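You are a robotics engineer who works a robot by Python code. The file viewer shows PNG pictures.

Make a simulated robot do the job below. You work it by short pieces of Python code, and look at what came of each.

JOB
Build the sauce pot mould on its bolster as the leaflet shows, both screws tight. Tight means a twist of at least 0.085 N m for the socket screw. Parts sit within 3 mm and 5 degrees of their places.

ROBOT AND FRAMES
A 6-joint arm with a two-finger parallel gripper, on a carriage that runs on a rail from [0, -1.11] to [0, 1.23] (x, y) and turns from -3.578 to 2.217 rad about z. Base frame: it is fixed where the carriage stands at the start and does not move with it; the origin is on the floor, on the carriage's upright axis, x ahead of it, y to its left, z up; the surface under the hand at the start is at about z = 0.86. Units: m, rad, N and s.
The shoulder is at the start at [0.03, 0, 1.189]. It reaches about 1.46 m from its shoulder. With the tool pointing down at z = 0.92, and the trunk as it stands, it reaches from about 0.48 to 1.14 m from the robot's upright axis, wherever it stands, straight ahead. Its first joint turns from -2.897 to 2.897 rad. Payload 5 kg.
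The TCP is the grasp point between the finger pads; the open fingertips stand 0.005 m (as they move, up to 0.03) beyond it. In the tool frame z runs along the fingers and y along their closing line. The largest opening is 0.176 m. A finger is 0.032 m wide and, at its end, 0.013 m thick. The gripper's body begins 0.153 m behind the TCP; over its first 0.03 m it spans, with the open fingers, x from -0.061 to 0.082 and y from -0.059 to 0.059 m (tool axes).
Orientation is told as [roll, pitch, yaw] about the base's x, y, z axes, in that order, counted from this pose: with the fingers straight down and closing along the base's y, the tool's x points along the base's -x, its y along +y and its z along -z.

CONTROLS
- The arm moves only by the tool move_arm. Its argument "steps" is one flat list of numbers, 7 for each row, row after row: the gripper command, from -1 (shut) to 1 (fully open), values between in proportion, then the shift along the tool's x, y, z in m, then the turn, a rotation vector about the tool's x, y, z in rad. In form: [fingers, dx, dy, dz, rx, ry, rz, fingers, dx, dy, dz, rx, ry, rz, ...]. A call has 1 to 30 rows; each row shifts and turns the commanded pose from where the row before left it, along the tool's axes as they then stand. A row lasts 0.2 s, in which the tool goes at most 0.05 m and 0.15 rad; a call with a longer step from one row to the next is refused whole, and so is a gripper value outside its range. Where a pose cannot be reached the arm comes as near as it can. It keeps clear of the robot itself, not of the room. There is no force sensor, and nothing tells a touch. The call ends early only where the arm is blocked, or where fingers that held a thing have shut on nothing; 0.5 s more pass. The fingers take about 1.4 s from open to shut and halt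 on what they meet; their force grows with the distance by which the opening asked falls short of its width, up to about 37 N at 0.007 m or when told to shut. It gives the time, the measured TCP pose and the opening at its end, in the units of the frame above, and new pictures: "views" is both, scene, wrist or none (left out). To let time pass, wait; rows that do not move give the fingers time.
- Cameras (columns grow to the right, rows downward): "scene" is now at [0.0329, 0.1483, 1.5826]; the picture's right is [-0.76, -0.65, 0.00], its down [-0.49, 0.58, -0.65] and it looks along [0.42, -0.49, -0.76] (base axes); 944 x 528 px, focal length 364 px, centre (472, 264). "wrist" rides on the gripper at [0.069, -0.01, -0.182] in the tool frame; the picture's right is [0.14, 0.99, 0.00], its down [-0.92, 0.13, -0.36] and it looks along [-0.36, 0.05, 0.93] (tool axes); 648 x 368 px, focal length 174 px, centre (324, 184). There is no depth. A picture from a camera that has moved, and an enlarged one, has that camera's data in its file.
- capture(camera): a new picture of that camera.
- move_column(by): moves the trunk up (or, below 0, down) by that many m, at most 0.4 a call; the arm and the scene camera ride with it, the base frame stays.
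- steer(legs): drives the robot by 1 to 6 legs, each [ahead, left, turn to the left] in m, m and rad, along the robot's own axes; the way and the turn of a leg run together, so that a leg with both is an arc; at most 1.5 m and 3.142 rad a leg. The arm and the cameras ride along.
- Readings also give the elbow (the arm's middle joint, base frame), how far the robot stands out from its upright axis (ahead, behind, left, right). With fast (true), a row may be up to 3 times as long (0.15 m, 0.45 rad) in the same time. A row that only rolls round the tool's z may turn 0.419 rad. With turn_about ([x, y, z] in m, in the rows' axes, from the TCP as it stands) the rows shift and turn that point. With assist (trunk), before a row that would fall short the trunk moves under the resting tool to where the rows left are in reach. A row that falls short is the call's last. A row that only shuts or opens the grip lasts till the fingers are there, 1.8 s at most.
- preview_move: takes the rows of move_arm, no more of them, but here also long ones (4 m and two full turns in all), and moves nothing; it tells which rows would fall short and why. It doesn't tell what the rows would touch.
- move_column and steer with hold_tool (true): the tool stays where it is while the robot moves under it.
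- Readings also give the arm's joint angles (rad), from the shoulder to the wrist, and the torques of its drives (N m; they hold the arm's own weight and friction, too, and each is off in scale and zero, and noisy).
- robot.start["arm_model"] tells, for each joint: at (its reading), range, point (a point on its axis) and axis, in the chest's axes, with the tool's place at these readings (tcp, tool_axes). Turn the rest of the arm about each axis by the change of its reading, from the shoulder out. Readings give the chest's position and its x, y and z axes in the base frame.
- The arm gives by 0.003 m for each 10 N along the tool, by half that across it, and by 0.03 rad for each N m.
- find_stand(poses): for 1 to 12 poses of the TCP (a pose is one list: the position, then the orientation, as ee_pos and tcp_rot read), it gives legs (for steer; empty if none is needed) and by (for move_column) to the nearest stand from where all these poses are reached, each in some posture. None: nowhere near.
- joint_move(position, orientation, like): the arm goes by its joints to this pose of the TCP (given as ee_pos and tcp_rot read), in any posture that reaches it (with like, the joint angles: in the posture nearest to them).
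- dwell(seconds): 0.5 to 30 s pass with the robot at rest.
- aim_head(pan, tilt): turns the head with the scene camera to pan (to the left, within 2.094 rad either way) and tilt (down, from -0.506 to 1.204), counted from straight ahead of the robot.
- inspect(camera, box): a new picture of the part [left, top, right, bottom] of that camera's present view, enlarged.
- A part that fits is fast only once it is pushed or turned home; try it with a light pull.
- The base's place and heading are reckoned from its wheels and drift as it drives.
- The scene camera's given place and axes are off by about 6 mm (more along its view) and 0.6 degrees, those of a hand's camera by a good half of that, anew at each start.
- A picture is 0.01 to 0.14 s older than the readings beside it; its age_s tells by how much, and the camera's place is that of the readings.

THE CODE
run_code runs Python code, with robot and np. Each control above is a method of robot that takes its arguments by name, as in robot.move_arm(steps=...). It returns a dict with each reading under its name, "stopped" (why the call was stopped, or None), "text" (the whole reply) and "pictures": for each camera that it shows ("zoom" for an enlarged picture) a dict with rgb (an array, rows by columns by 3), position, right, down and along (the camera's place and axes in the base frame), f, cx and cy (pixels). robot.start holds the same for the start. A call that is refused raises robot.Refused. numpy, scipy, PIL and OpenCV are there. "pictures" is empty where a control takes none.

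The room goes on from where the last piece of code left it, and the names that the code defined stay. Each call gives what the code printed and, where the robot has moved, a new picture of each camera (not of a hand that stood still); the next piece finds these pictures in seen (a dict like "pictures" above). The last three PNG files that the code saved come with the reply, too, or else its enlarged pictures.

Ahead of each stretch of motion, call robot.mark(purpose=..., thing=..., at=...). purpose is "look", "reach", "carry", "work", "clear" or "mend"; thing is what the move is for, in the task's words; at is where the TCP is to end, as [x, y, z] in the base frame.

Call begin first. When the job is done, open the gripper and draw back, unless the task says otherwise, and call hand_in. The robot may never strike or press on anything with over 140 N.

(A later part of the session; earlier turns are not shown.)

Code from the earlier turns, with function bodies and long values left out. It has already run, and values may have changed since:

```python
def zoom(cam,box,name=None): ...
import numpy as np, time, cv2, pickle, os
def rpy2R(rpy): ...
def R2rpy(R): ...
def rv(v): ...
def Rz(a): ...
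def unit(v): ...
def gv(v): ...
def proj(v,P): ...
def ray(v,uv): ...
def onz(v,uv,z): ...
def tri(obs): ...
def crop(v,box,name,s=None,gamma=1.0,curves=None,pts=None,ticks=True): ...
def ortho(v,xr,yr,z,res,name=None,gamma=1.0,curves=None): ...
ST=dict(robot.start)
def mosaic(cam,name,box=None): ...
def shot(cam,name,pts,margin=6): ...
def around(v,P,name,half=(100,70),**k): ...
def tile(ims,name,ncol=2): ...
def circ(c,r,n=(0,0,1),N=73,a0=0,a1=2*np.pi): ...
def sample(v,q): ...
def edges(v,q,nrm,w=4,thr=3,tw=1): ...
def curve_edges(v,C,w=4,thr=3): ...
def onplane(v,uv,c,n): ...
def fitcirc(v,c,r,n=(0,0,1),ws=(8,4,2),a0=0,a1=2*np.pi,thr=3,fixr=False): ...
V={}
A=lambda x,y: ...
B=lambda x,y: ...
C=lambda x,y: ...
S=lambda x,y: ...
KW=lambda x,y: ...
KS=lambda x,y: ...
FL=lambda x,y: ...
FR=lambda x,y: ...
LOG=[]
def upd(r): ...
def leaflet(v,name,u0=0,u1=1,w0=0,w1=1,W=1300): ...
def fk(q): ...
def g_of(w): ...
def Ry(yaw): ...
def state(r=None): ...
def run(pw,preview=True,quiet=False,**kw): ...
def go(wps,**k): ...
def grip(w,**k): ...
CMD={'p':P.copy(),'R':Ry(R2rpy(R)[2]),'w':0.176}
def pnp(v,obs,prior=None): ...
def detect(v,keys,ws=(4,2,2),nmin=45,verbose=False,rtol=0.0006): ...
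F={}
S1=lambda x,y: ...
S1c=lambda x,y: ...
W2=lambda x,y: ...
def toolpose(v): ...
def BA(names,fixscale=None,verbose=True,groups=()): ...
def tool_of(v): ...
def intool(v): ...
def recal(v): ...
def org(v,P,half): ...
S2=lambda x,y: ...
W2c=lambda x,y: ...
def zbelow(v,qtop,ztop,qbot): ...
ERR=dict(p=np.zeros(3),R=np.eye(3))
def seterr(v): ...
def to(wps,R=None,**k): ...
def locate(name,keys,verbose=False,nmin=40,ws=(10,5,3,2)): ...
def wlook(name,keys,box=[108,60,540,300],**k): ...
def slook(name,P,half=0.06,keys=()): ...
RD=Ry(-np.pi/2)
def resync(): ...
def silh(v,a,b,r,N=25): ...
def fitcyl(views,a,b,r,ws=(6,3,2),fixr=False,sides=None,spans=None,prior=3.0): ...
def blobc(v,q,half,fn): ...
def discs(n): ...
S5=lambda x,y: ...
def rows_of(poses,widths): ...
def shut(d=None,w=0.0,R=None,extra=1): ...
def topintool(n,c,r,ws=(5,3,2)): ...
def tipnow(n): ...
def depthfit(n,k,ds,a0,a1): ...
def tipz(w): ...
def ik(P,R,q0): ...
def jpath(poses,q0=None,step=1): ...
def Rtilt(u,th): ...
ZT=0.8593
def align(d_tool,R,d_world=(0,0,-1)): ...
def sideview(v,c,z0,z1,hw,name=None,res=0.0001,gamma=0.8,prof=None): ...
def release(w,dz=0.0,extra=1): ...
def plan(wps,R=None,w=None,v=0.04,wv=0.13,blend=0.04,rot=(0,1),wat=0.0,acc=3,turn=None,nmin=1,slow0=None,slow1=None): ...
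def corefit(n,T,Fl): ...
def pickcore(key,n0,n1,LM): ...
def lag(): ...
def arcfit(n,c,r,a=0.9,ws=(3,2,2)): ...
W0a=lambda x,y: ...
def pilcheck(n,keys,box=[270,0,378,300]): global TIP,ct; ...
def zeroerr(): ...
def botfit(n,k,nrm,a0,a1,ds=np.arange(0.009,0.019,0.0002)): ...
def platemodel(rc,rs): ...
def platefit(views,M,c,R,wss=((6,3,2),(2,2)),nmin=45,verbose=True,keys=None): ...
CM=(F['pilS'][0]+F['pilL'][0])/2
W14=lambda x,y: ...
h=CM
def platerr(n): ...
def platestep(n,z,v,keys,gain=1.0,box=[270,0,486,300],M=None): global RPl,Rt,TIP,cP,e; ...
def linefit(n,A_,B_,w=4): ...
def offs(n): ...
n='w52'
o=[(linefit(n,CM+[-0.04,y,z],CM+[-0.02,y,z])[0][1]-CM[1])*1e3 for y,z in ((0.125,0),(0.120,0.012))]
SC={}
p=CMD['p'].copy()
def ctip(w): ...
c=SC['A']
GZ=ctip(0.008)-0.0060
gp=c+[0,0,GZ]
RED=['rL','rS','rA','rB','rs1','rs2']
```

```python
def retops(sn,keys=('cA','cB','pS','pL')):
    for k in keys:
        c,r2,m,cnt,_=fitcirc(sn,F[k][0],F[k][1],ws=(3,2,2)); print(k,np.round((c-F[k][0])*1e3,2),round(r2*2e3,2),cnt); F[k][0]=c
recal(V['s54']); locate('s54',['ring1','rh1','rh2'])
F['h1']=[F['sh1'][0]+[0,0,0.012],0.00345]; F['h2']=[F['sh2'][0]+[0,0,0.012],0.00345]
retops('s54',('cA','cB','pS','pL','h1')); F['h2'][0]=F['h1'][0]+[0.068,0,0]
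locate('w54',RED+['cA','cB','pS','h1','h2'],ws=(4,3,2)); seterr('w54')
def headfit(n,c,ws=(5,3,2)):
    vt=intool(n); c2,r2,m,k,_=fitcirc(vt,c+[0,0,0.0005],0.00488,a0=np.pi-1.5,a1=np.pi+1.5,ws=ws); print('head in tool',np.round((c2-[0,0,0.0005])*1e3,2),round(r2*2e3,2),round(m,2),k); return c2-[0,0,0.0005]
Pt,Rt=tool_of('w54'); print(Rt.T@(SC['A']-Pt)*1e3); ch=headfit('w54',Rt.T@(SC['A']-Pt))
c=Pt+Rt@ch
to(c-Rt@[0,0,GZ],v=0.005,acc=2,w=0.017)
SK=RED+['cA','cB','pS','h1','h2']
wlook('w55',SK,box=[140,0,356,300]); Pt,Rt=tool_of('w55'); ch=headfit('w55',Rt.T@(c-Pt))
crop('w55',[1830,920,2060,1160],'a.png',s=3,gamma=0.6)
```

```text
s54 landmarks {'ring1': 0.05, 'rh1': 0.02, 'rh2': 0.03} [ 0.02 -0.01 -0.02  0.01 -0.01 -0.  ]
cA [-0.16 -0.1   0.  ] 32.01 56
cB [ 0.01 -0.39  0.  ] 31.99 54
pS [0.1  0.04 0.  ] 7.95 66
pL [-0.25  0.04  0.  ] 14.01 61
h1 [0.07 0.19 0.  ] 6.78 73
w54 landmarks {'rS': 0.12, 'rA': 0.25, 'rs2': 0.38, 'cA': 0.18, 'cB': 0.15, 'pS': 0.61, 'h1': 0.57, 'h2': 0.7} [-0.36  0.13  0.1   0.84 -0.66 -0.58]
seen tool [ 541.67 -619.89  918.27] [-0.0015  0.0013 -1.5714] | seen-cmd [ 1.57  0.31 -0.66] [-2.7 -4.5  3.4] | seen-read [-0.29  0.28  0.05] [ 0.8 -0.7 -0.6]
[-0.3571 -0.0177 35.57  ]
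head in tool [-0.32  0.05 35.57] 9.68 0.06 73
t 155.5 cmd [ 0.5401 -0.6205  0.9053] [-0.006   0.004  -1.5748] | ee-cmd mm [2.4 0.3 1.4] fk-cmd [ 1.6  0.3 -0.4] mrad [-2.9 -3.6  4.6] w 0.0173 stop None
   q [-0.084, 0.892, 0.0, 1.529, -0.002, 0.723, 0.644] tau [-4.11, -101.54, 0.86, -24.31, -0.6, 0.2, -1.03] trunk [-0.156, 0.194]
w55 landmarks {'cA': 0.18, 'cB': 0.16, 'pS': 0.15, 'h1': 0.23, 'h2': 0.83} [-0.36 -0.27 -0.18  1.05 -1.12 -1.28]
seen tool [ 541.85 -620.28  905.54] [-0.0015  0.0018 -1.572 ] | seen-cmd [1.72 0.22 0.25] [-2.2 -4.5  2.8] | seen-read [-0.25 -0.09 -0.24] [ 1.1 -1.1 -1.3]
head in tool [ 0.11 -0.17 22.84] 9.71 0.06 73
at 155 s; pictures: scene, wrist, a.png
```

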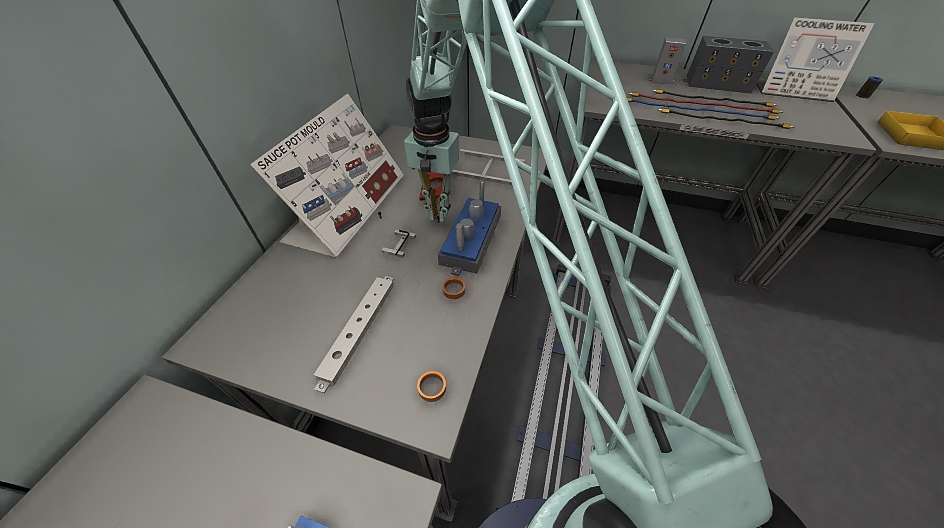

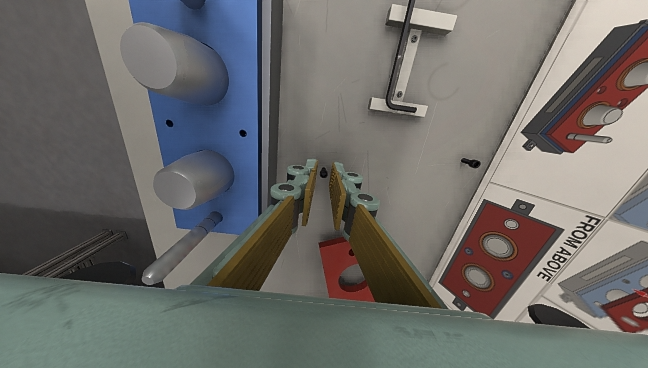

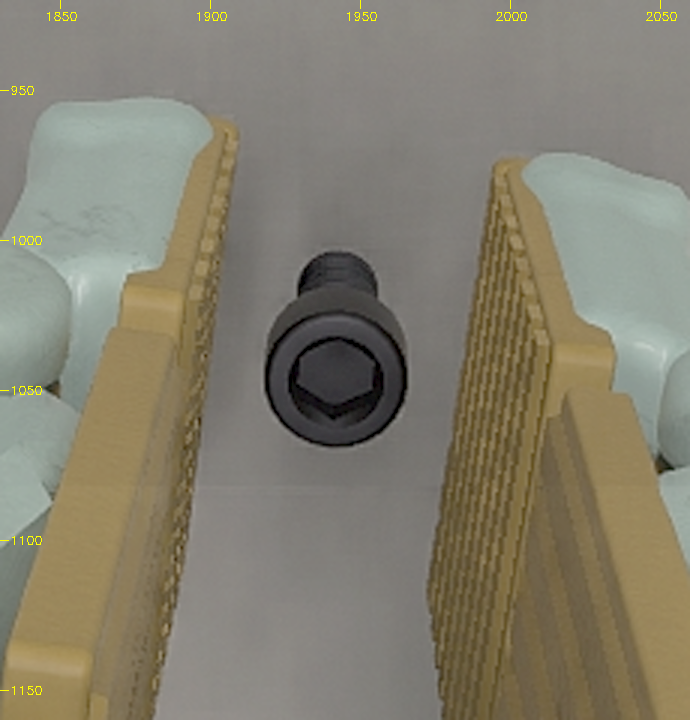

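```python
shut([0,0,-0.0025],extra=2)
wlook('w56',SK,box=[140,0,356,300]); Pt,Rt=tool_of('w56'); ch=headfit('w56',Rt.T@(c-Pt))
crop('w56',[1830,920,2060,1160],'a.png',s=3,gamma=0.6)
assert 0.007<ST['width']<0.0115 and np.linalg.norm(ch[:2])<0.001
DIR=Rt.T@[0,0,-1]; TIP=ch+DIR*0.0234; h=F['h1'][0]
RS=Ry(np.pi/2); tgt=h+[0,0,0.004]-RS@TIP
robot.mark(purpose='carry',thing='first socket screw',at=(tgt-[0,0,0.016]).tolist())
p=CMD['p'].copy(); t=tgt-ERR['p']
turn=ERR['R'].T@np.array([0,0,np.pi])
pw=plan([[p[0],p[1],1.035],[t[0],t[1],1.035],t],turn=turn,rot=(0.12,0.86),blend=[0.07,0.035],v=0.028,wv=0.145,acc=3,slow0=(0.005,0.005))
print(len(pw[0])); Q=jpath(pw[0],step=4)
run(pw)
wlook('w57',['cA','cB','pS','pL','h1','h2','ring1'],box=[108,0,432,300],verbose=True)
ch=headfit('w57',ch); TIP=ch+DIR*0.0234; print('tip-hole',(tipnow('w57')-h)*1e3)
slook('s57',h+[0,0,0.03],keys=['cA','cB','pL','h1'])
Pt,Rt=tool_of('w57')
crop('w57',[1830,920,2060,1160],'b.png',s=3,gamma=0.6)
around('s57',h+[0,0,0.02],'c.png',half=(80,80),s=5,gamma=0.6,curves=silh('s57',Pt+Rt@ch,Pt+Rt@TIP,0.003))
```

```text
t 156.7 cmd [ 0.5401 -0.6205  0.9028] [-0.006   0.004  -1.5748] | ee-cmd mm [ 2.  -0.5  0.1] fk-cmd [ 1.9 -0.1 -0.6] mrad [-3.7 -4.2  4.6] w 0.0096 stop None
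   q [-0.084, 0.895, 0.0, 1.529, -0.002, 0.719, 0.644] tau [-3.83, -101.38, 0.48, -24.13, -0.57, 0.06, -1.02] trunk [-0.156, 0.194]
w56 landmarks {'cA': 0.13, 'h1': 0.36, 'h2': 0.24} [-0.09 -0.08  0.22  1.12  0.18 -2.26]
seen tool [ 541.78 -620.68  902.71] [-0.0024  0.0013 -1.573 ] | seen-cmd [ 1.64 -0.17 -0.08] [-2.7 -3.6  1.8] | seen-read [-0.27  0.1   0.14] [ 1.1  0.2 -2.3]
head in tool [ 0.18 -0.19 20.01] 9.52 0.21 60
29
[ 0.54  -0.621  0.905] [-0.08  0.89  0.    1.53 -0.    0.73  0.65]
[ 0.54  -0.621  0.96 ] [-0.08  0.84  0.    1.51 -0.    0.8   0.49]
[ 0.532 -0.618  1.005] [-0.08  0.78  0.    1.51 -0.01  0.85 -0.09]
[ 0.505 -0.611  1.03 ] [-0.06  0.73  0.    1.57 -0.01  0.85 -0.68]
[ 0.47  -0.602  1.035] [-0.03  0.69  0.    1.64 -0.    0.81 -1.27]
[ 0.433 -0.592  1.035] [ 0.    0.66  0.    1.71 -0.    0.77 -1.88]
[ 0.393 -0.581  1.019] [ 0.04  0.64  0.    1.8  -0.    0.7  -2.49]
[ 0.389 -0.58   0.959] [ 0.05  0.71  0.    1.83 -0.    0.61 -2.62]
t 162.9 cmd [ 0.389  -0.58    0.9588] [ 0.0013 -0.0013  1.5668] | ee-cmd mm [ 2.2  0.8 -0.6] fk-cmd [ 1.5  0.7 -0.1] mrad [ 0.4 -3.6 -4.6] w 0.0096 stop None
   q [0.045, 0.707, 0.0, 1.831, 0.005, 0.604, -2.623] tau [-3.88, -89.29, 0.84, -22.96, -0.6, 0.05, -0.91] trunk [-0.156, 0.194]
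   cA [ 0.02 -0.    0.  ] d 32.03 0.09 73 True
   cB [-0.33 -0.76  0.  ] d 31.79 0.21 6 False
   pS [-0.01  0.01  0.  ] d 8.04 0.09 73 True
   pL [0.01 0.03 0.  ] d 14.07 0.19 57 True
   h1 [ 0.   -0.11  0.  ] d 7.12 0.25 52 True
   h2 [-0.01  0.03  0.  ] d 7.07 0.1 73 True
   ring1 [ 0.08 -0.1   0.  ] d 57.92 0.16 49 True
w57 landmarks {'cA': 0.1, 'pS': 0.06, 'pL': 0.13, 'h1': 0.45, 'h2': 0.21, 'ring1': 0.14} [-0.28 -0.03 -0.23  0.47  0.7   0.74]
seen tool [ 390.41 -579.19  958.27] [-0.0012 -0.0023  1.5635] | seen-cmd [ 1.4   0.77 -0.54] [ 0.9 -2.5 -3.3] | seen-read [-0.46  0.05 -0.2 ] [0.5 0.7 0.7]
head in tool [ 0.17 -0.18 20.01] 9.56 0.22 64
tip-hole [-0.1939  1.0574  3.5401]
s57 landmarks {'cB': 0.08, 'pL': 0.11, 'h1': 0.1} [ 0.    0.02  0.01  0.02  0.01 -0.02]
at 163 s; pictures: scene, wrist, a.png, b.png, c.png
```

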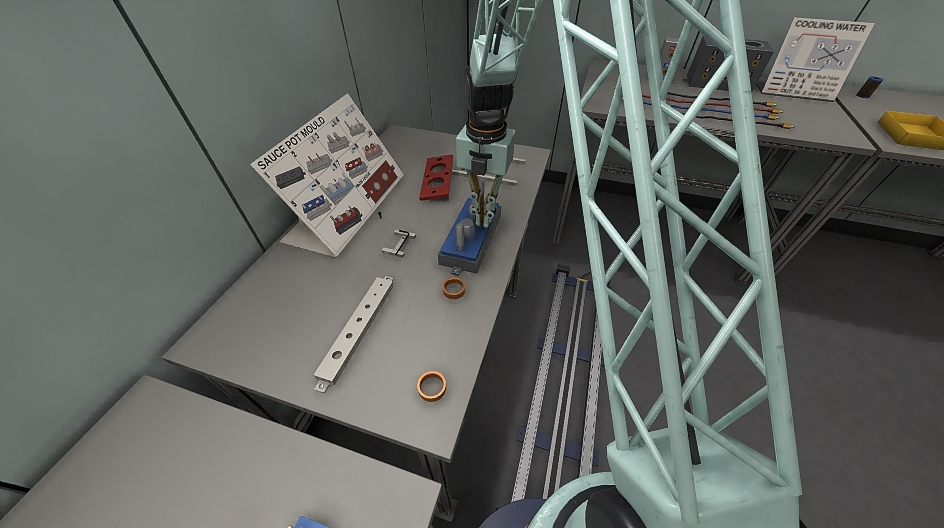

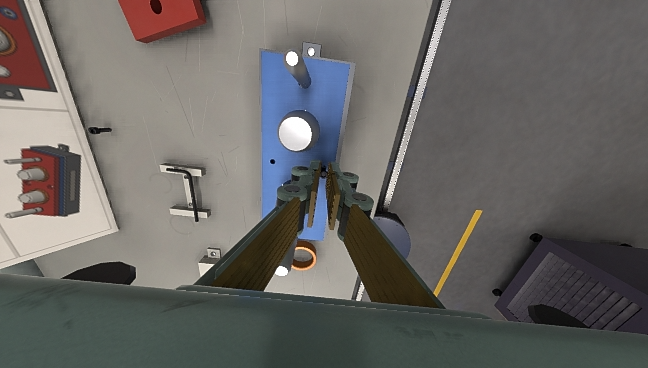

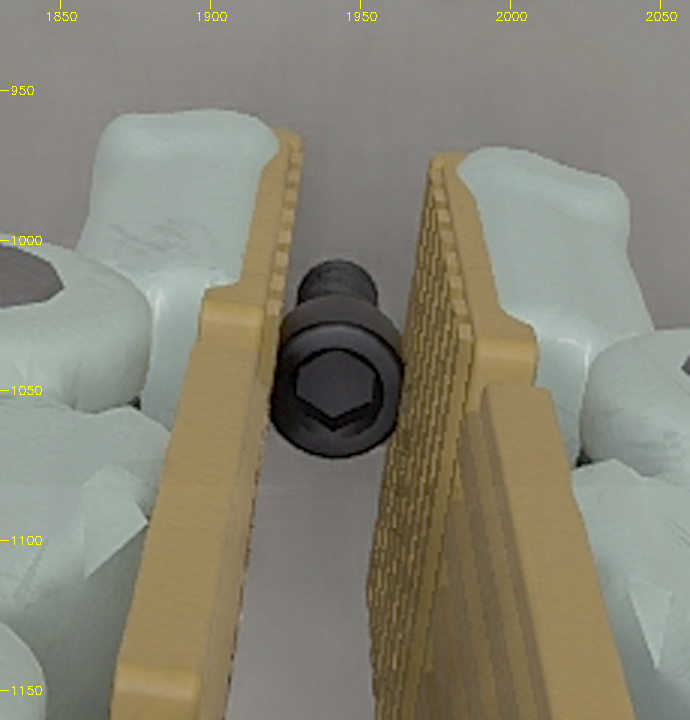

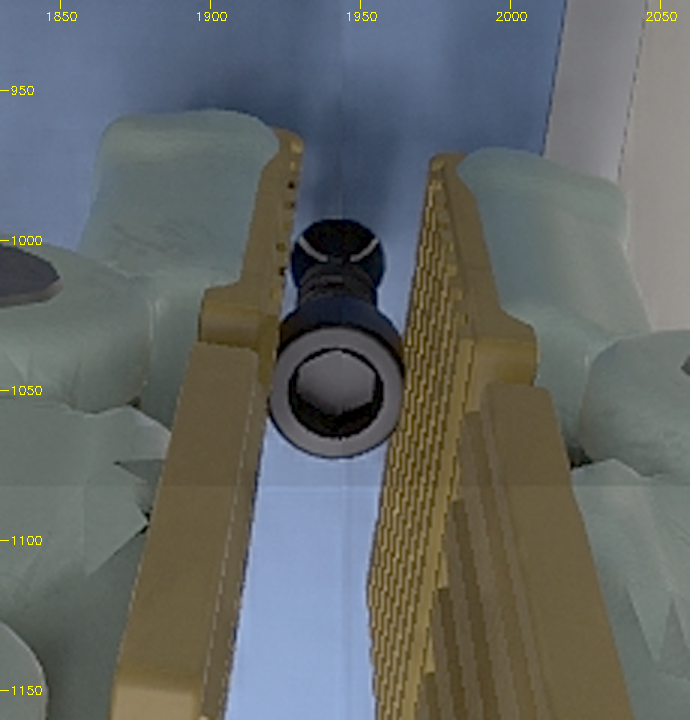

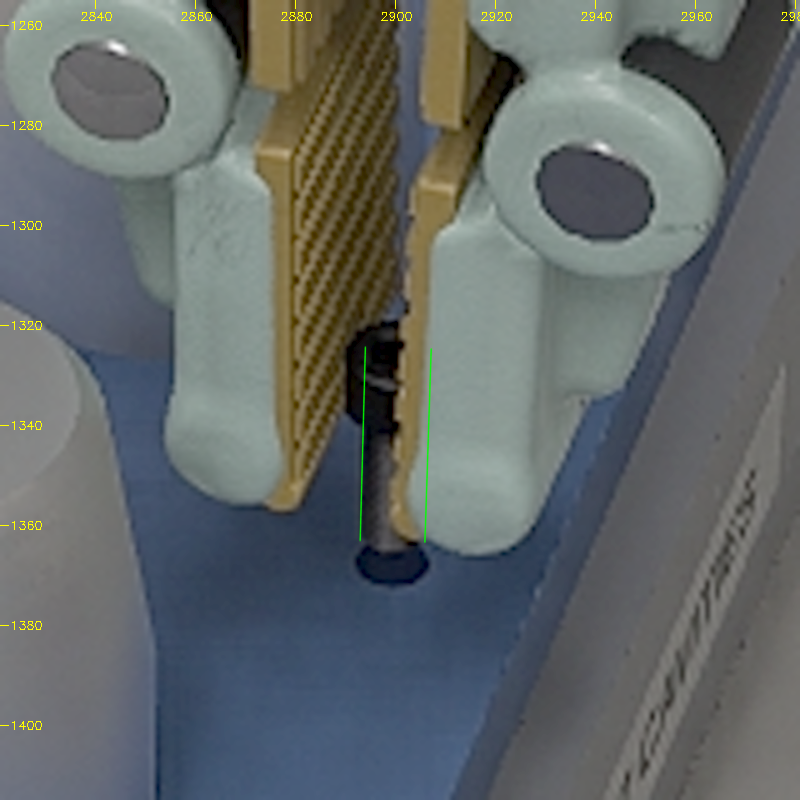

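```python
h=np.r_[(0.5*(F['h1'][0]+F['sh1'][0]))[:2],F['h1'][0][2]]
MK=['cA','cB','pS','pL','h1','h2','ring1']
def scheck(n,box=[216,0,432,300],keys=None,pic=None):
    global ch,TIP
    wlook(n,keys or MK,box=box); c2=headfit(n,ch); Pt,Rt=tool_of(n)
    e=(Pt+Rt@TIP-h)*1e3; print('tip-hole',np.round(e,2),'tcp axis',np.round((Pt+Rt@[0,0,0.024]-h)*1e3,2)); return e,Rt
to([h+[0,0,0.0012]-Rt@TIP,h+[0,0,-0.005]-Rt@TIP],v=0.0025,acc=2,blend=0.0005)
MK=['cA','cB','pS','pL','h2','ring1']
e,Rt=scheck('w58')
if e[2]<-3.5:
    to(h+[0,0,-0.0135]-Rt@TIP,v=0.003,acc=2)
    e,Rt=scheck('w59')
crop(list(V)[-1],[1830,920,2060,1160],'b.png',s=3,gamma=0.6)
```

```text
t 164.2 cmd [ 0.3892 -0.5811  0.9503] [ 0.0013 -0.0013  1.5668] | ee-cmd mm [ 2.   0.6 -0.7] fk-cmd [ 1.8 -0.1 -0. ] mrad [-5.7 -5.   4.8] w 0.0096 stop None
   q [0.045, 0.717, 0.0, 1.834, 0.002, 0.585, -2.63] tau [-4.15, -87.85, 0.81, -22.58, -0.62, -0.14, -0.95] trunk [-0.156, 0.194]
w58 landmarks {'cA': 0.14, 'pS': 0.02, 'pL': 0.07, 'h2': 0.2, 'ring1': 0.15} [-0.87 -0.34  0.62 -0.24  1.14  0.26]
seen tool [ 389.98 -581.24  950.53] [-0.003   0.0051  1.5723] | seen-cmd [ 0.82 -0.13  0.26] [-6.4 -4.2  5.5] | seen-read [-1.09 -0.39  0.61] [-0.2  1.1  0.3]
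head in tool [ 0.1  -0.21 20.01] 9.47 0.24 63
tip-hole [-0.51 -1.21 -4.2 ] tcp axis [-0.69 -0.98 15.21]
t 165.4 cmd [ 0.3897 -0.5799  0.941 ] [ 0.0013 -0.0013  1.5668] | ee-cmd mm [0.4 0.7 0.9] fk-cmd [ 1.  -1.   0.7] mrad [-9.6 -4.1  5. ] w 0.0096 stop None
   q [0.044, 0.726, 0.0, 1.84, -0.003, 0.567, -2.625] tau [-3.37, -86.27, 0.84, -20.03, -0.36, 0.17, -0.88] trunk [-0.156, 0.194]
w59 landmarks {'cA': 0.16, 'pS': 0.03, 'pL': 0.12, 'h2': 0.18, 'ring1': 0.24} [ 0.4  -0.52 -0.31  0.77  1.29  0.56]
seen tool [ 390.51 -580.46  941.51] [-0.0016  0.0068  1.5721] | seen-cmd [ 0.84 -0.55  0.55] [-8.2 -2.9  5.3] | seen-read [ 0.14 -0.39 -0.24] [0.8 1.3 0.6]
head in tool [-0.26 -0.2  20.01] 9.38 0.18 61
tip-hole [ -0.04  -0.5  -13.21] tcp axis [-0.2  -0.24  6.2 ]
at 165 s; pictures: scene, wrist, b.png
```

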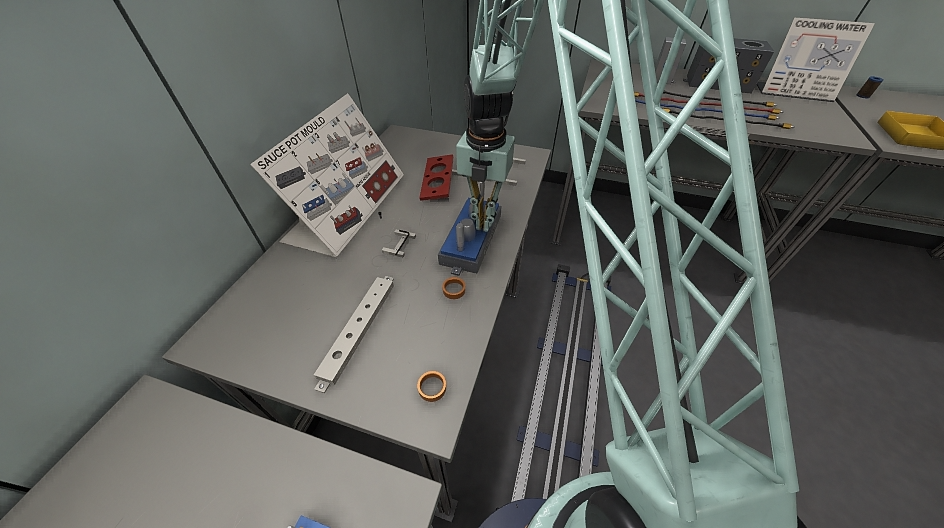

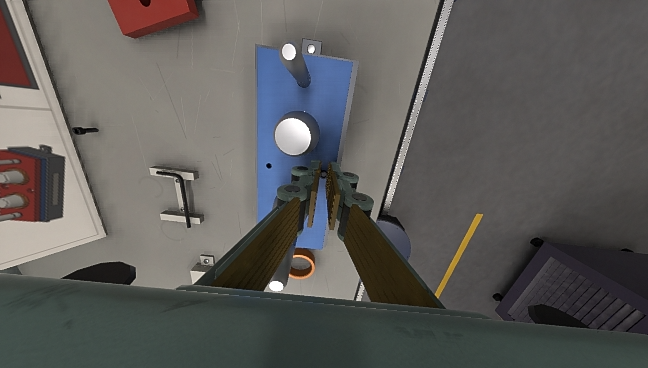

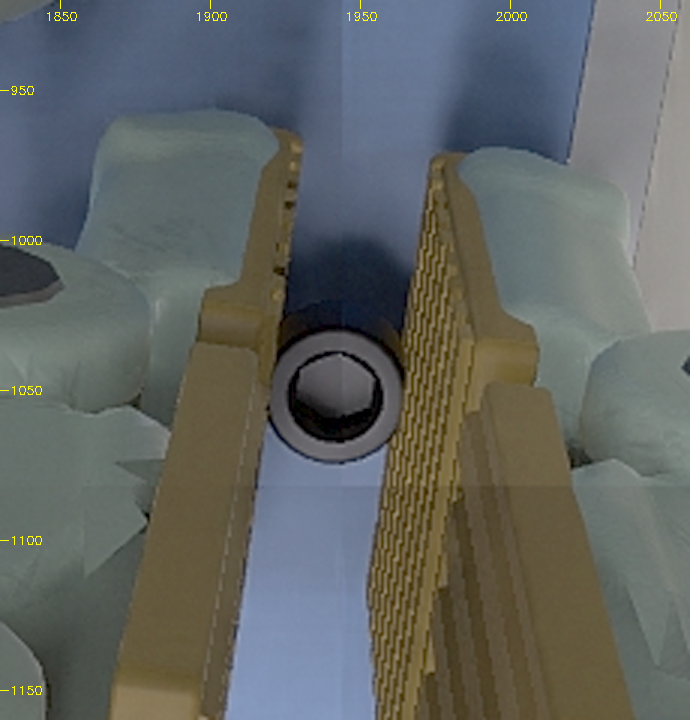

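```python
def roll(ang,step=0.33,w=None,acc=2):
    n=1
    while True:
        k=np.arange(n); sp=np.minimum(1,np.minimum(k+0.6,n-k-0.4)/acc)
        if sp.sum()*step>=abs(ang): break
        n+=1
    a=np.cumsum(sp)/sp.sum()*ang
    return [(CMD['p'],CMD['R']@Rz(x)) for x in a],[CMD['w'] if w is None else w]*n
slook('s59',h+[0,0,0.02],half=0.03)
Pt,Rt=tool_of('w59')
i1=around('s59',h+[0,0,0.008],None,half=(40,50),s=8,gamma=0.6,curves=[circ(Pt+Rt@ch,0.0044)])
robot.mark(purpose='work',thing='first socket screw',at=[h[0],h[1],0.940])
run(roll(np.pi))
e,Rt=scheck('w60',box=[216,0,540,300])
slook('s60',h+[0,0,0.02],half=0.03)
Pt,Rt=tool_of('w60')
i2=around('s60',h+[0,0,0.008],None,half=(40,50),s=8,gamma=0.6,curves=[circ(Pt+Rt@ch,0.0044)])
tile([i1,i2],'a.png')
crop('w60',[1830,920,2060,1160],'b.png',s=3,gamma=0.6)
```

```text
t 168.2 cmd [ 0.3897 -0.5799  0.941 ] [-0.0013  0.0013 -1.5748] | ee-cmd mm [ 0.6 -0.3  0.4] fk-cmd [ 1.4 -1.  -0.9] mrad [-8.1 -6.9 -2.5] w 0.0096 stop None
   q [0.045, 0.728, 0.0, 1.84, 0.003, 0.565, 0.518] tau [-4.26, -88.59, 0.74, -20.07, -0.59, 0.25, -0.92] trunk [-0.156, 0.194]
w60 landmarks {'cB': 0.26, 'pS': 0.14, 'pL': 0.06, 'h2': 0.39} [ 0.13  0.53  0.02 -1.13  0.28  0.56]
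seen tool [ 390.79 -580.24  940.85] [ 0.0052 -0.0076 -1.5775] | seen-cmd [ 1.12 -0.33 -0.12] [-9.  -6.4 -2.7] | seen-read [0.12 0.33 0.1 ] [-1.1  0.3  0.6]
head in tool [-0.24 -0.18 20.01] 9.58 0.22 60
tip-hole [  0.14  -0.05 -13.88] tcp axis [ 0.17 -0.04  5.53]
at 168 s; pictures: scene, wrist, a.png, b.png
```

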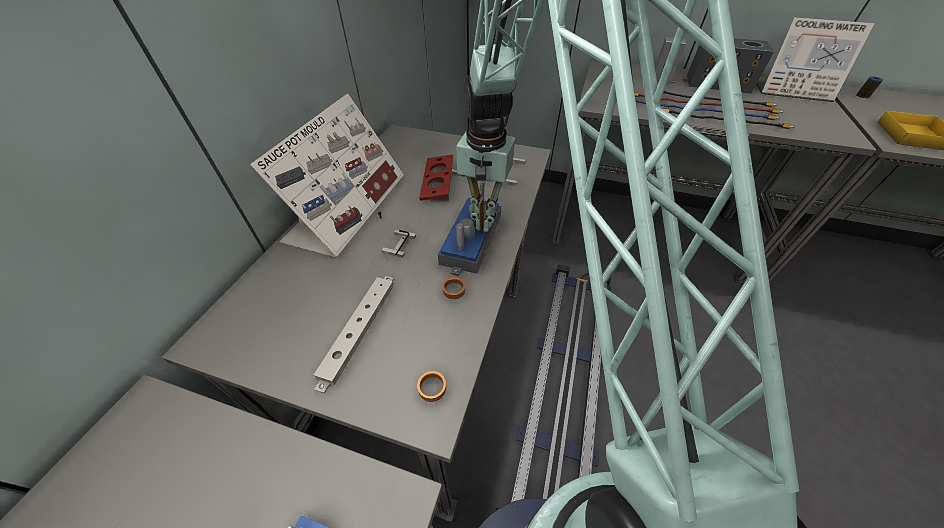

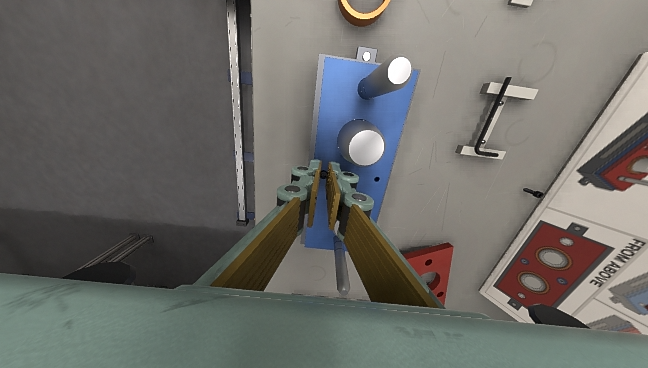

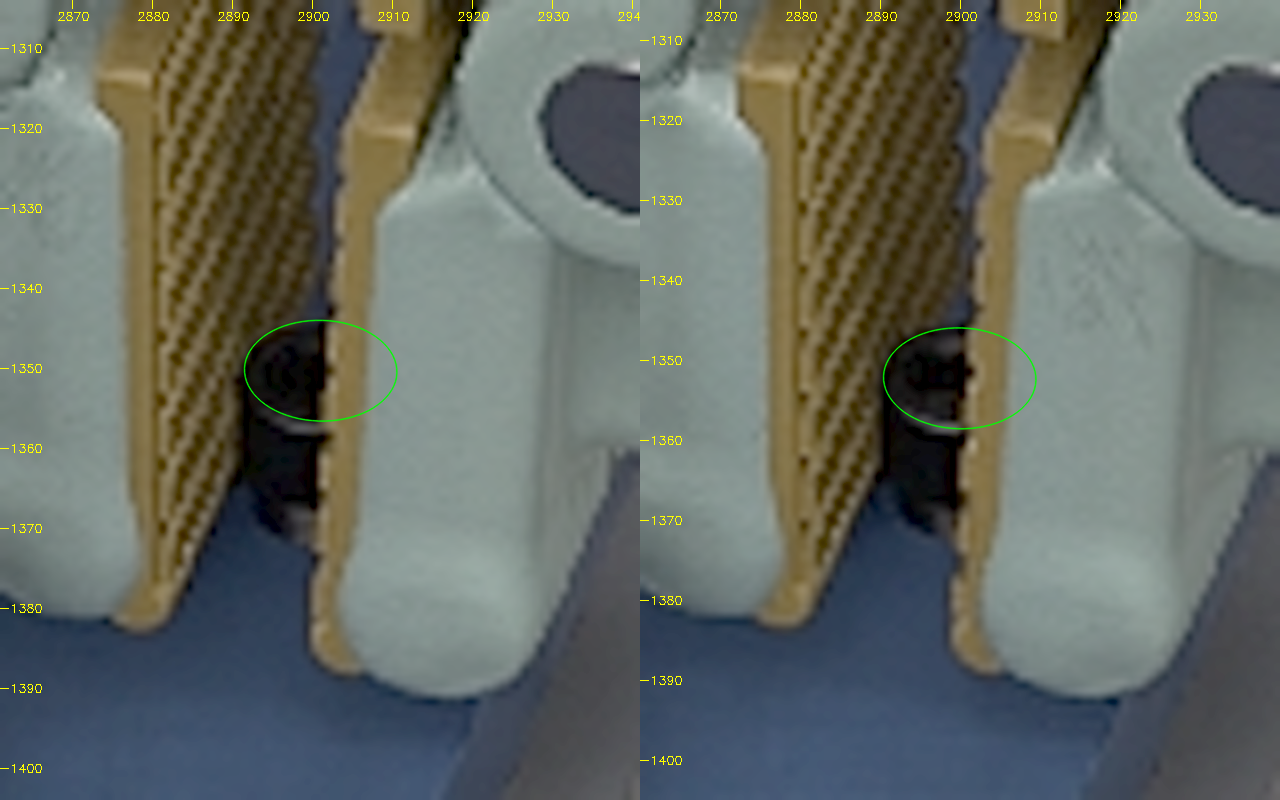

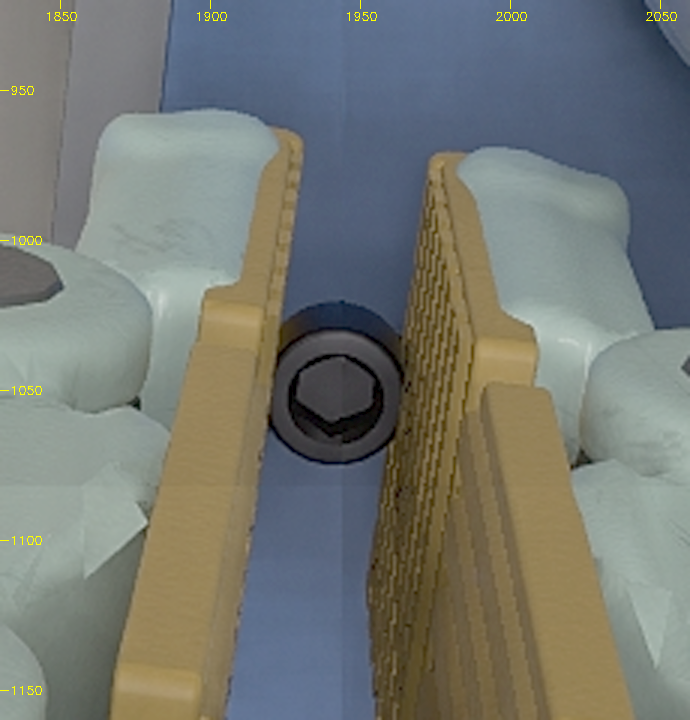

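```python
def seq(*parts):
    """chain planners (callables) into one call"""
    save=dict(CMD); P=[];W=[]
    for f in parts:
        p,w=f(); P+=p; W+=w; CMD['p'],CMD['R']=p[-1]; CMD['w']=w[-1]
    CMD.update(save); return P,W
def step(d,w=None,n=1):
    return [(CMD['p']+np.array(d)*(i+1)/n,CMD['R']) for i in range(n)],[CMD['w'] if w is None else w]*n
run(seq(lambda:step([0,0,-0.0015]),lambda:roll(np.radians(128))))
e,Rt=scheck('w61',box=[108,0,540,300])
crop('w61',[1830,920,2060,1160],'b.png',s=3,gamma=0.6)
crop('w61',[1400,600,2500,1500],'a.png',s=0.8,gamma=0.8)
```

```text
t 170.5 cmd [ 0.3897 -0.5799  0.9395] [-0.0003 -0.0018  2.4744] | ee-cmd mm [ 0.5 -0.2  1.4] fk-cmd [ 1.4  1.1 -0.9] mrad [-1.3 -6.8  4.5] w 0.0096 stop None
   q [0.045, 0.73, 0.0, 1.84, 0.009, 0.569, 2.74] tau [-5.31, -82.07, 0.86, -18.42, -0.29, 1.09, -1.04] trunk [-0.156, 0.194]
w61 landmarks {'cA': 0.19, 'cB': 0.52, 'pS': 0.16, 'pL': 0.14, 'h2': 0.29, 'ring1': 0.03} [ 0.2  -1.03  0.63 -0.81  1.34  1.19]
seen tool [ 390.54 -580.71  940.41] [-0.0019  0.0043  2.4798] | seen-cmd [ 0.87 -0.81  0.94] [-2.5 -5.8  5.4] | seen-read [-0.08 -1.24  0.67] [-0.8  1.3  1.2]
head in tool [-0.31 -0.18 20.01] 9.53 0.27 59
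tip-hole [  0.18  -0.36 -14.31] tcp axis [-0.09 -0.35  5.09]
at 170 s; pictures: scene, wrist, b.png, a.png
```

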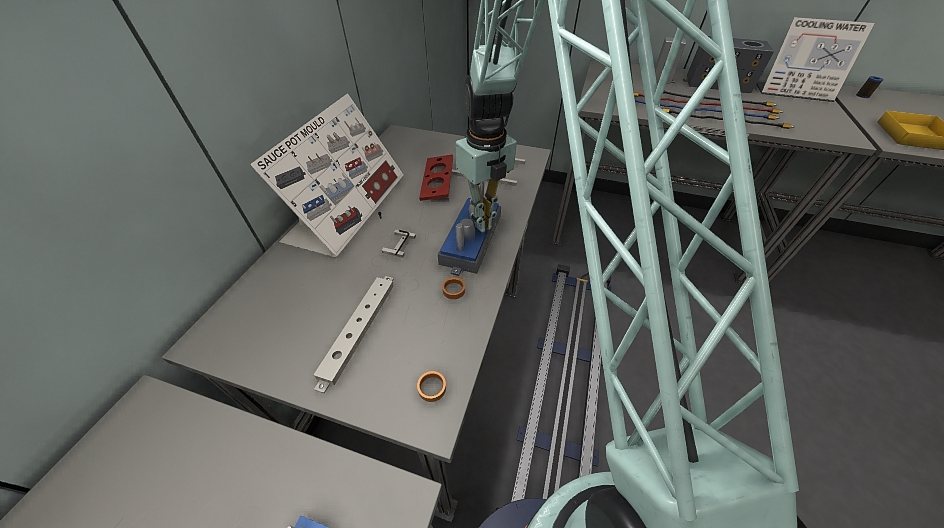

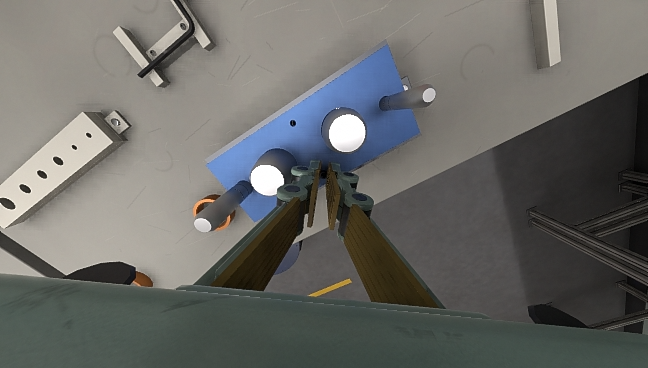

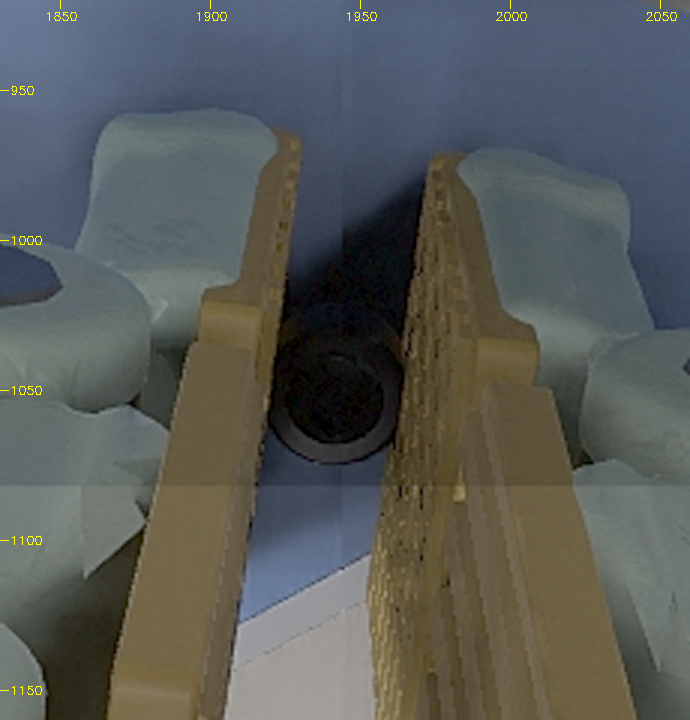

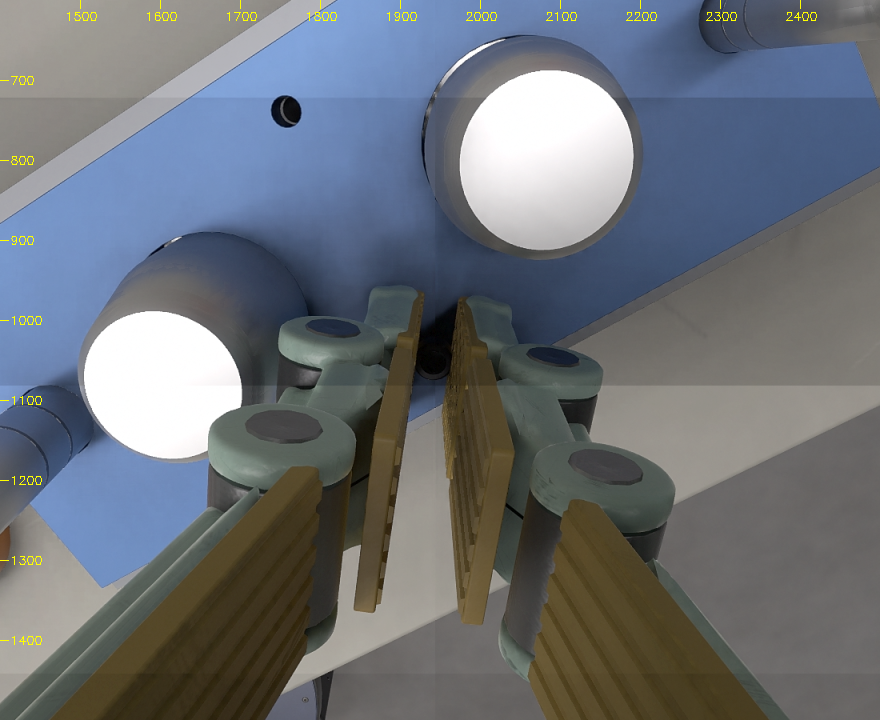

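```python
def rewind(ang,up=0.016):
    run(seq(lambda:step([0,0,0.001],w=0.014),lambda:step([0,0,0],n=2)),preview=False,quiet=True)
    assert ST['width']>0.012, ST['width']
    run(seq(lambda:step([0,0,up],n=2),lambda:step([0,0,0]),lambda:roll(-ang,step=0.41)))
rewind(np.radians(308))
wlook('w62',MK,box=[216,0,432,300]); slook('s62',h+[0,0,0.02],half=0.03,keys=['cB','pL'])
def headz(wn,sn,c):
    Pt,Rt=tool_of(wn); c1=Pt+Rt@headfit(wn,Rt.T@(c-Pt)); 
    d=ray(wn,proj(wn,c1)); p=V[wn]['p']; t=((h-p)[:2]@d[:2])/(d[:2]@d[:2]); P=p+t*d
    print('head top above plate, on the hole axis: %.2f mm'%((P[2]-h[2])*1e3),np.round((P-h)[:2]*1e3,2)); return P
c=headz('w62','s62',h+[0,0,0.009])
tile([around('s62',h+[0,0,0.006],None,half=(30,30),s=10,gamma=0.6,curves=[circ(c,0.0044),circ(h,0.0049)]),around('s62',h+[0,0,0.006],None,half=(30,30),s=10,gamma=0.6)],'a.png')
crop('w62',[1830,920,2060,1160],'b.png',s=3,gamma=0.6)
```

```text
t 176.2 cmd [ 0.3897 -0.5799  0.9565] [ 0.0013 -0.0013  1.5668] | ee-cmd mm [ 0.  -0.1 -1.9] fk-cmd [ 0.4 -1.  -1.5] mrad [-0.8 -5.5  7.7] w 0.0146 stop None
   q [0.047, 0.712, 0.0, 1.831, 0.007, 0.597, -2.639] tau [-3.83, -88.83, 1.02, -22.15, -0.63, 0.1, -1.05] trunk [-0.156, 0.194]
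w62 landmarks {'cA': 0.17, 'pS': 0.03, 'pL': 0.06, 'h2': 0.2, 'ring1': 0.13} [ 0.36 -0.44  0.87 -0.62 -0.21  0.26]
seen tool [ 390.28 -580.99  955.59] [-0.0038 -0.      1.5755] | seen-cmd [ 0.61 -1.09 -0.87] [-1.3 -5.1  8.7] | seen-read [ 0.38 -0.55  0.83] [-0.6 -0.2  0.3]
s62 landmarks {'cB': 0.06, 'pL': 0.06} [ 0.04 -0.    0.02 -0.03 -0.03  0.02]
head in tool [-0.55 -0.31 35.28] 9.74 0.08 73
head top above plate, on the hole axis: 8.83 mm [-0.03 -0.  ]
at 176 s; pictures: scene, wrist, a.png, b.png
```

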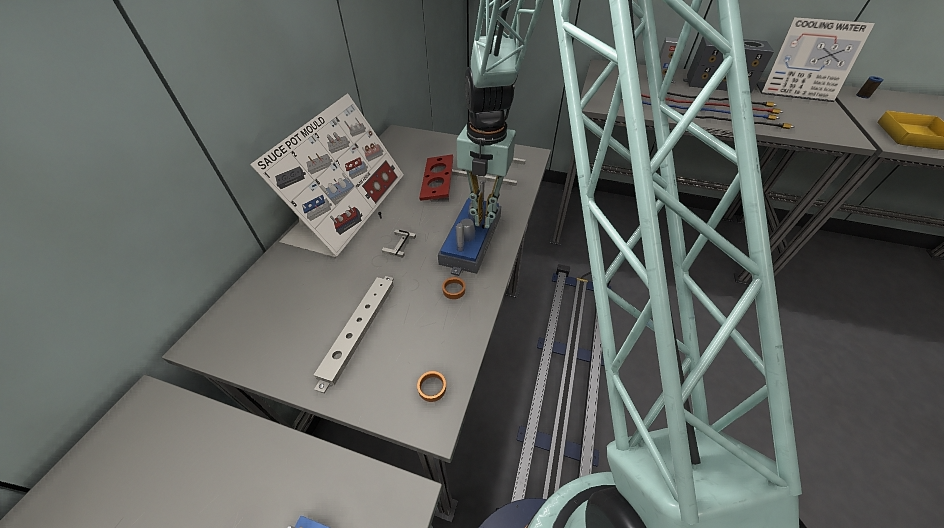

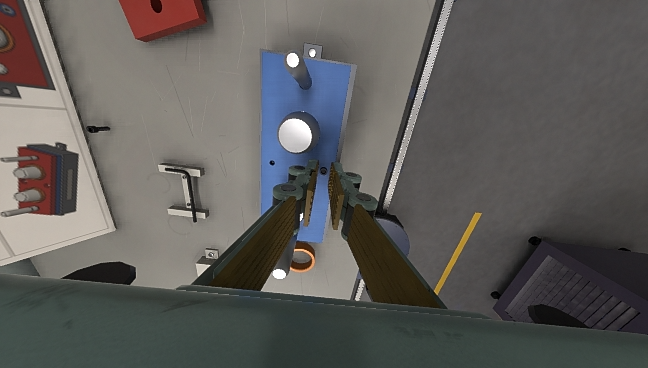

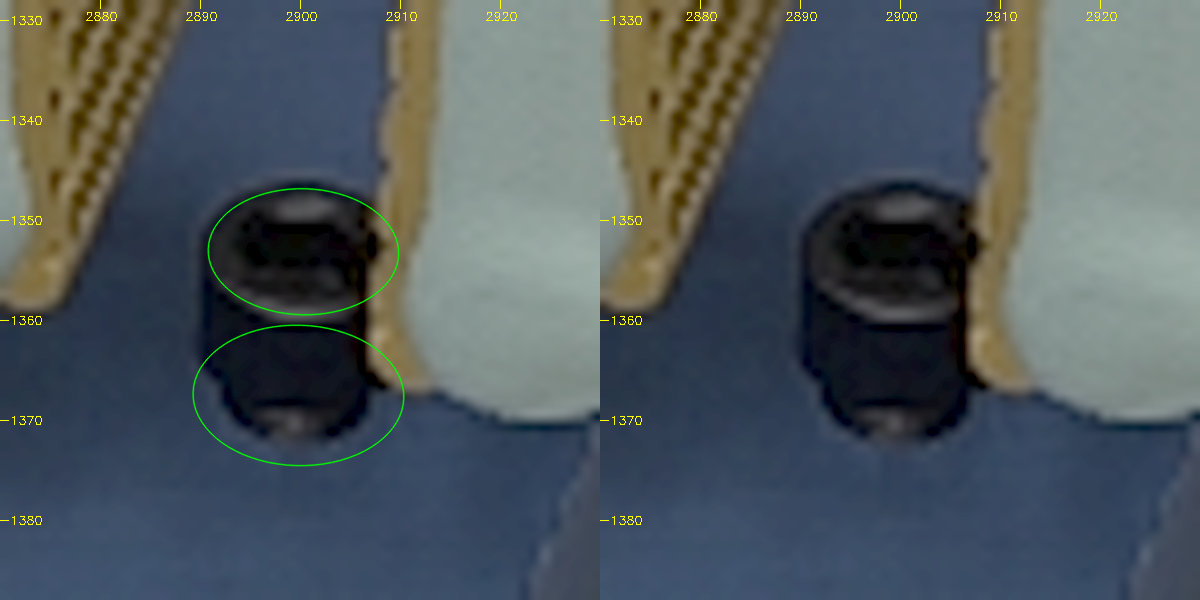

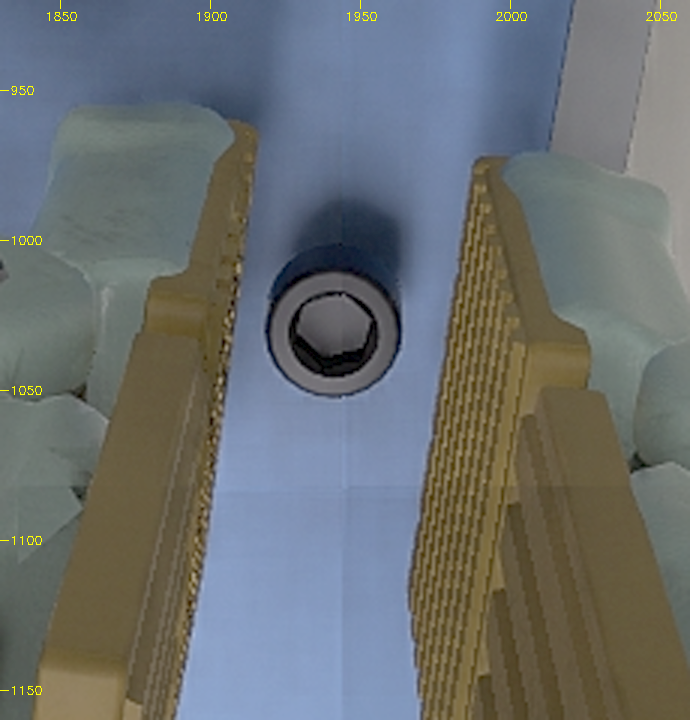

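```python
NV=[62]
def nv(): NV[0]+=1; return NV[0]
def hexangle(n,c):
    """angle (deg, mod 60, world yaw) of the socket's corners, from its rim"""
    a=np.radians(np.arange(0,360,3)); S_=0
    for r in (0.0026,0.0027,0.0028):
        S_=S_+sample(n,proj(n,c+[0,0,-0.0003]+r*np.stack([np.cos(a),np.sin(a),0*a],-1))).mean(1)
    z=(S_*np.exp(-6j*a)).sum(); return (-np.degrees(np.angle(z))/6)%60,abs(z)/len(a)
def stroke(zs=0.0300,ang=np.radians(308),push=0.001):
    Rt=tool_of('w%d'%NV[0])[1]
    to(h+[0,0,zs-0.024]-Rt@[0,-0.0002,0.024],v=0.006,acc=1.5)
    shut(extra=1)
    assert 0.008<ST['width']<0.011
    run(seq(lambda:step([0,0,-push]),lambda:roll(ang)))
    n='w%d'%nv(); wlook(n,MK,box=[216,60,432,240]); return n
def measure():
    n=nv(); wlook('w%d'%n,MK,box=[216,0,432,300]); slook('s%d'%n,h+[0,0,0.02],half=0.03)
    c=headz('w%d'%n,'s%d'%n,h+[0,0,0.0075])
    return c,[around('s%d'%n,h+[0,0,0.006],None,half=(25,25),s=8,gamma=0.6,curves=[circ(h,0.0049,a0=0,a1=np.pi)]),around('w%d'%n,c,None,half=(40,40),s=5,gamma=0.6)]
ims=[]
for i in range(2):
    stroke(); rewind(np.radians(308)); c,im=measure(); ims+=im
tile(ims,'a.png')
```

```text
t 177.3 cmd [ 0.3898 -0.5793  0.9422] [ 0.0013 -0.0013  1.5668] | ee-cmd mm [ 0.5 -0.2  0.3] fk-cmd [ 0.7  0.7 -1.5] mrad [ 0.9 -4.4  4.6] w 0.0146 stop None
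   q [0.045, 0.728, 0.0, 1.838, 0.007, 0.576, -2.634] tau [-4.12, -88.64, 0.7, -21.85, -0.55, 0.03, -0.97] trunk [-0.156, 0.194]
t 178.3 cmd [ 0.3898 -0.5793  0.9422] [ 0.0013 -0.0013  1.5668] | ee-cmd mm [ 0.9 -0.2  0.1] fk-cmd [ 1.3  0.3 -1.5] mrad [-0.4 -6.4  3.9] w 0.0096 stop None
   q [0.045, 0.728, 0.0, 1.838, 0.009, 0.574, -2.635] tau [-3.64, -87.68, 0.51, -21.41, -0.77, 0.29, -0.94] trunk [-0.156, 0.194]
t 182.7 cmd [ 0.3898 -0.5793  0.9412] [-0.0003 -0.0018  2.4744] | ee-cmd mm [ 1.  -0.2 -0.4] fk-cmd [ 0.1  0.  -1.1] mrad [-4.2 -1.7 -6.2] w 0.0096 stop None
   q [0.044, 0.728, 0.0, 1.84, -0.002, 0.571, 2.761] tau [-6.6, -86.02, 0.62, -20.32, 0.31, 1.08, -1.21] trunk [-0.156, 0.194]
w63 landmarks {'cA': 0.31, 'cB': 0.23, 'pS': 0.19, 'h2': 0.2} [-0.07 -0.71  0.29 -0.08  0.95  1.28]
seen tool [ 390.07 -580.19  940.79] [0.0026 0.0017 2.4694] | seen-cmd [ 0.22 -0.89 -0.4 ] [-4.4 -0.9 -5. ] | seen-read [-0.28 -0.8   0.34] [-0.1  0.9  1.3]
t 188.4 cmd [ 0.3898 -0.5793  0.9582] [ 0.0013 -0.0013  1.5668] | ee-cmd mm [ 1.2  0.2 -0.7] fk-cmd [ 1.5  0.2 -0.4] mrad [-2.  -7.5  6. ] w 0.0145 stop None
   q [0.045, 0.707, 0.0, 1.834, 0.009, 0.597, -2.637] tau [-3.58, -87.78, 0.7, -21.72, -0.41, 0.09, -0.93] trunk [-0.156, 0.194]
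w64 landmarks {'cA': 0.13, 'pS': 0.02, 'pL': 0.09, 'h2': 0.14, 'ring1': 0.17} [ 0.12 -0.19  0.16 -0.09  0.89  0.71]
seen tool [ 391.06 -579.33  957.82] [-0.0059  0.0006  1.5736] | seen-cmd [ 1.22 -0.03 -0.37] [-1.9 -7.1  6.8] | seen-read [-0.09 -0.21  0.16] [-0.1  0.9  0.7]
head in tool [ 0.88  0.6  39.  ] 9.75 0.07 73
head top above plate, on the hole axis: 8.01 mm [-0.03 -0.  ]
t 189.5 cmd [ 0.3892 -0.5803  0.9417] [ 0.0013 -0.0013  1.5668] | ee-cmd mm [ 0.8  1.4 -0.3] fk-cmd [ 1.1  0.1 -1. ] mrad [-1.9 -7.8  1.1] w 0.0145 stop None
   q [0.047, 0.728, 0.0, 1.838, 0.01, 0.572, -2.635] tau [-3.58, -89.02, 0.8, -21.68, -0.53, 0.12, -0.9] trunk [-0.156, 0.194]
t 190.5 cmd [ 0.3892 -0.5803  0.9417] [ 0.0013 -0.0013  1.5668] | ee-cmd mm [ 1.2  1.4 -0.2] fk-cmd [ 1.1  0.8 -1. ] mrad [ 0.4 -7.8  1.4] w 0.0097 stop None
   q [0.047, 0.728, 0.0, 1.838, 0.012, 0.574, -2.637] tau [-3.58, -87.89, 0.52, -21.22, -1.1, 0.26, -0.9] trunk [-0.156, 0.194]
t 195.5 cmd [ 0.3892 -0.5803  0.9407] [-0.0003 -0.0018  2.4744] | ee-cmd mm [ 1.5  0.1 -0.4] fk-cmd [ 0.4  0.2 -1.5] mrad [-0.9 -5.4  0.2] w 0.0097 stop None
   q [0.047, 0.73, 0.0, 1.838, 0.007, 0.572, 2.744] tau [-4.09, -95.64, 0.18, -23.88, -0.52, 0.08, -0.93] trunk [-0.156, 0.194]
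w65 landmarks {'cA': 0.24, 'cB': 0.24, 'pS': 0.14, 'h2': 0.32} [ 0.13 -0.26  0.28 -0.54  0.11 -0.3 ]
seen tool [ 390.28 -580.49  939.99] [-0.0024  0.0035  2.4747] | seen-cmd [ 1.09 -0.15 -0.69] [-1.6 -5.5  0.3] | seen-read [ 0.12 -0.34  0.27] [-0.5  0.1 -0.3]
t 201.7 cmd [ 0.3892 -0.5803  0.9577] [ 0.0013 -0.0013  1.5668] | ee-cmd mm [ 1.6  0.3 -0.7] fk-cmd [ 0.9  0.3 -1.1] mrad [-1.2 -7.  -1. ] w 0.0144 stop None
   q [0.047, 0.709, 0.0, 1.833, 0.009, 0.597, -2.632] tau [-4.37, -87.6, 1.07, -21.91, -0.43, 0.12, -0.88] trunk [-0.156, 0.194]
w66 landmarks {'cA': 0.16, 'pS': 0.02, 'pL': 0.11, 'h2': 0.18, 'ring1': 0.15} [-0.88 -0.99  0.61 -0.23  0.58 -0.83]
seen tool [ 389.52 -581.07  957.4 ] [-0.0049 -0.0002  1.5654] | seen-cmd [ 0.33 -0.73 -0.28] [-1.1 -6.2 -1.4] | seen-read [-0.93 -1.02  0.6 ] [-0.2  0.6 -0.8]
head in tool [-0.56 -1.03 38.59] 9.72 0.06 73
head top above plate, on the hole axis: 7.12 mm [-0.02 -0.  ]
at 202 s; pictures: scene, wrist, a.png
```

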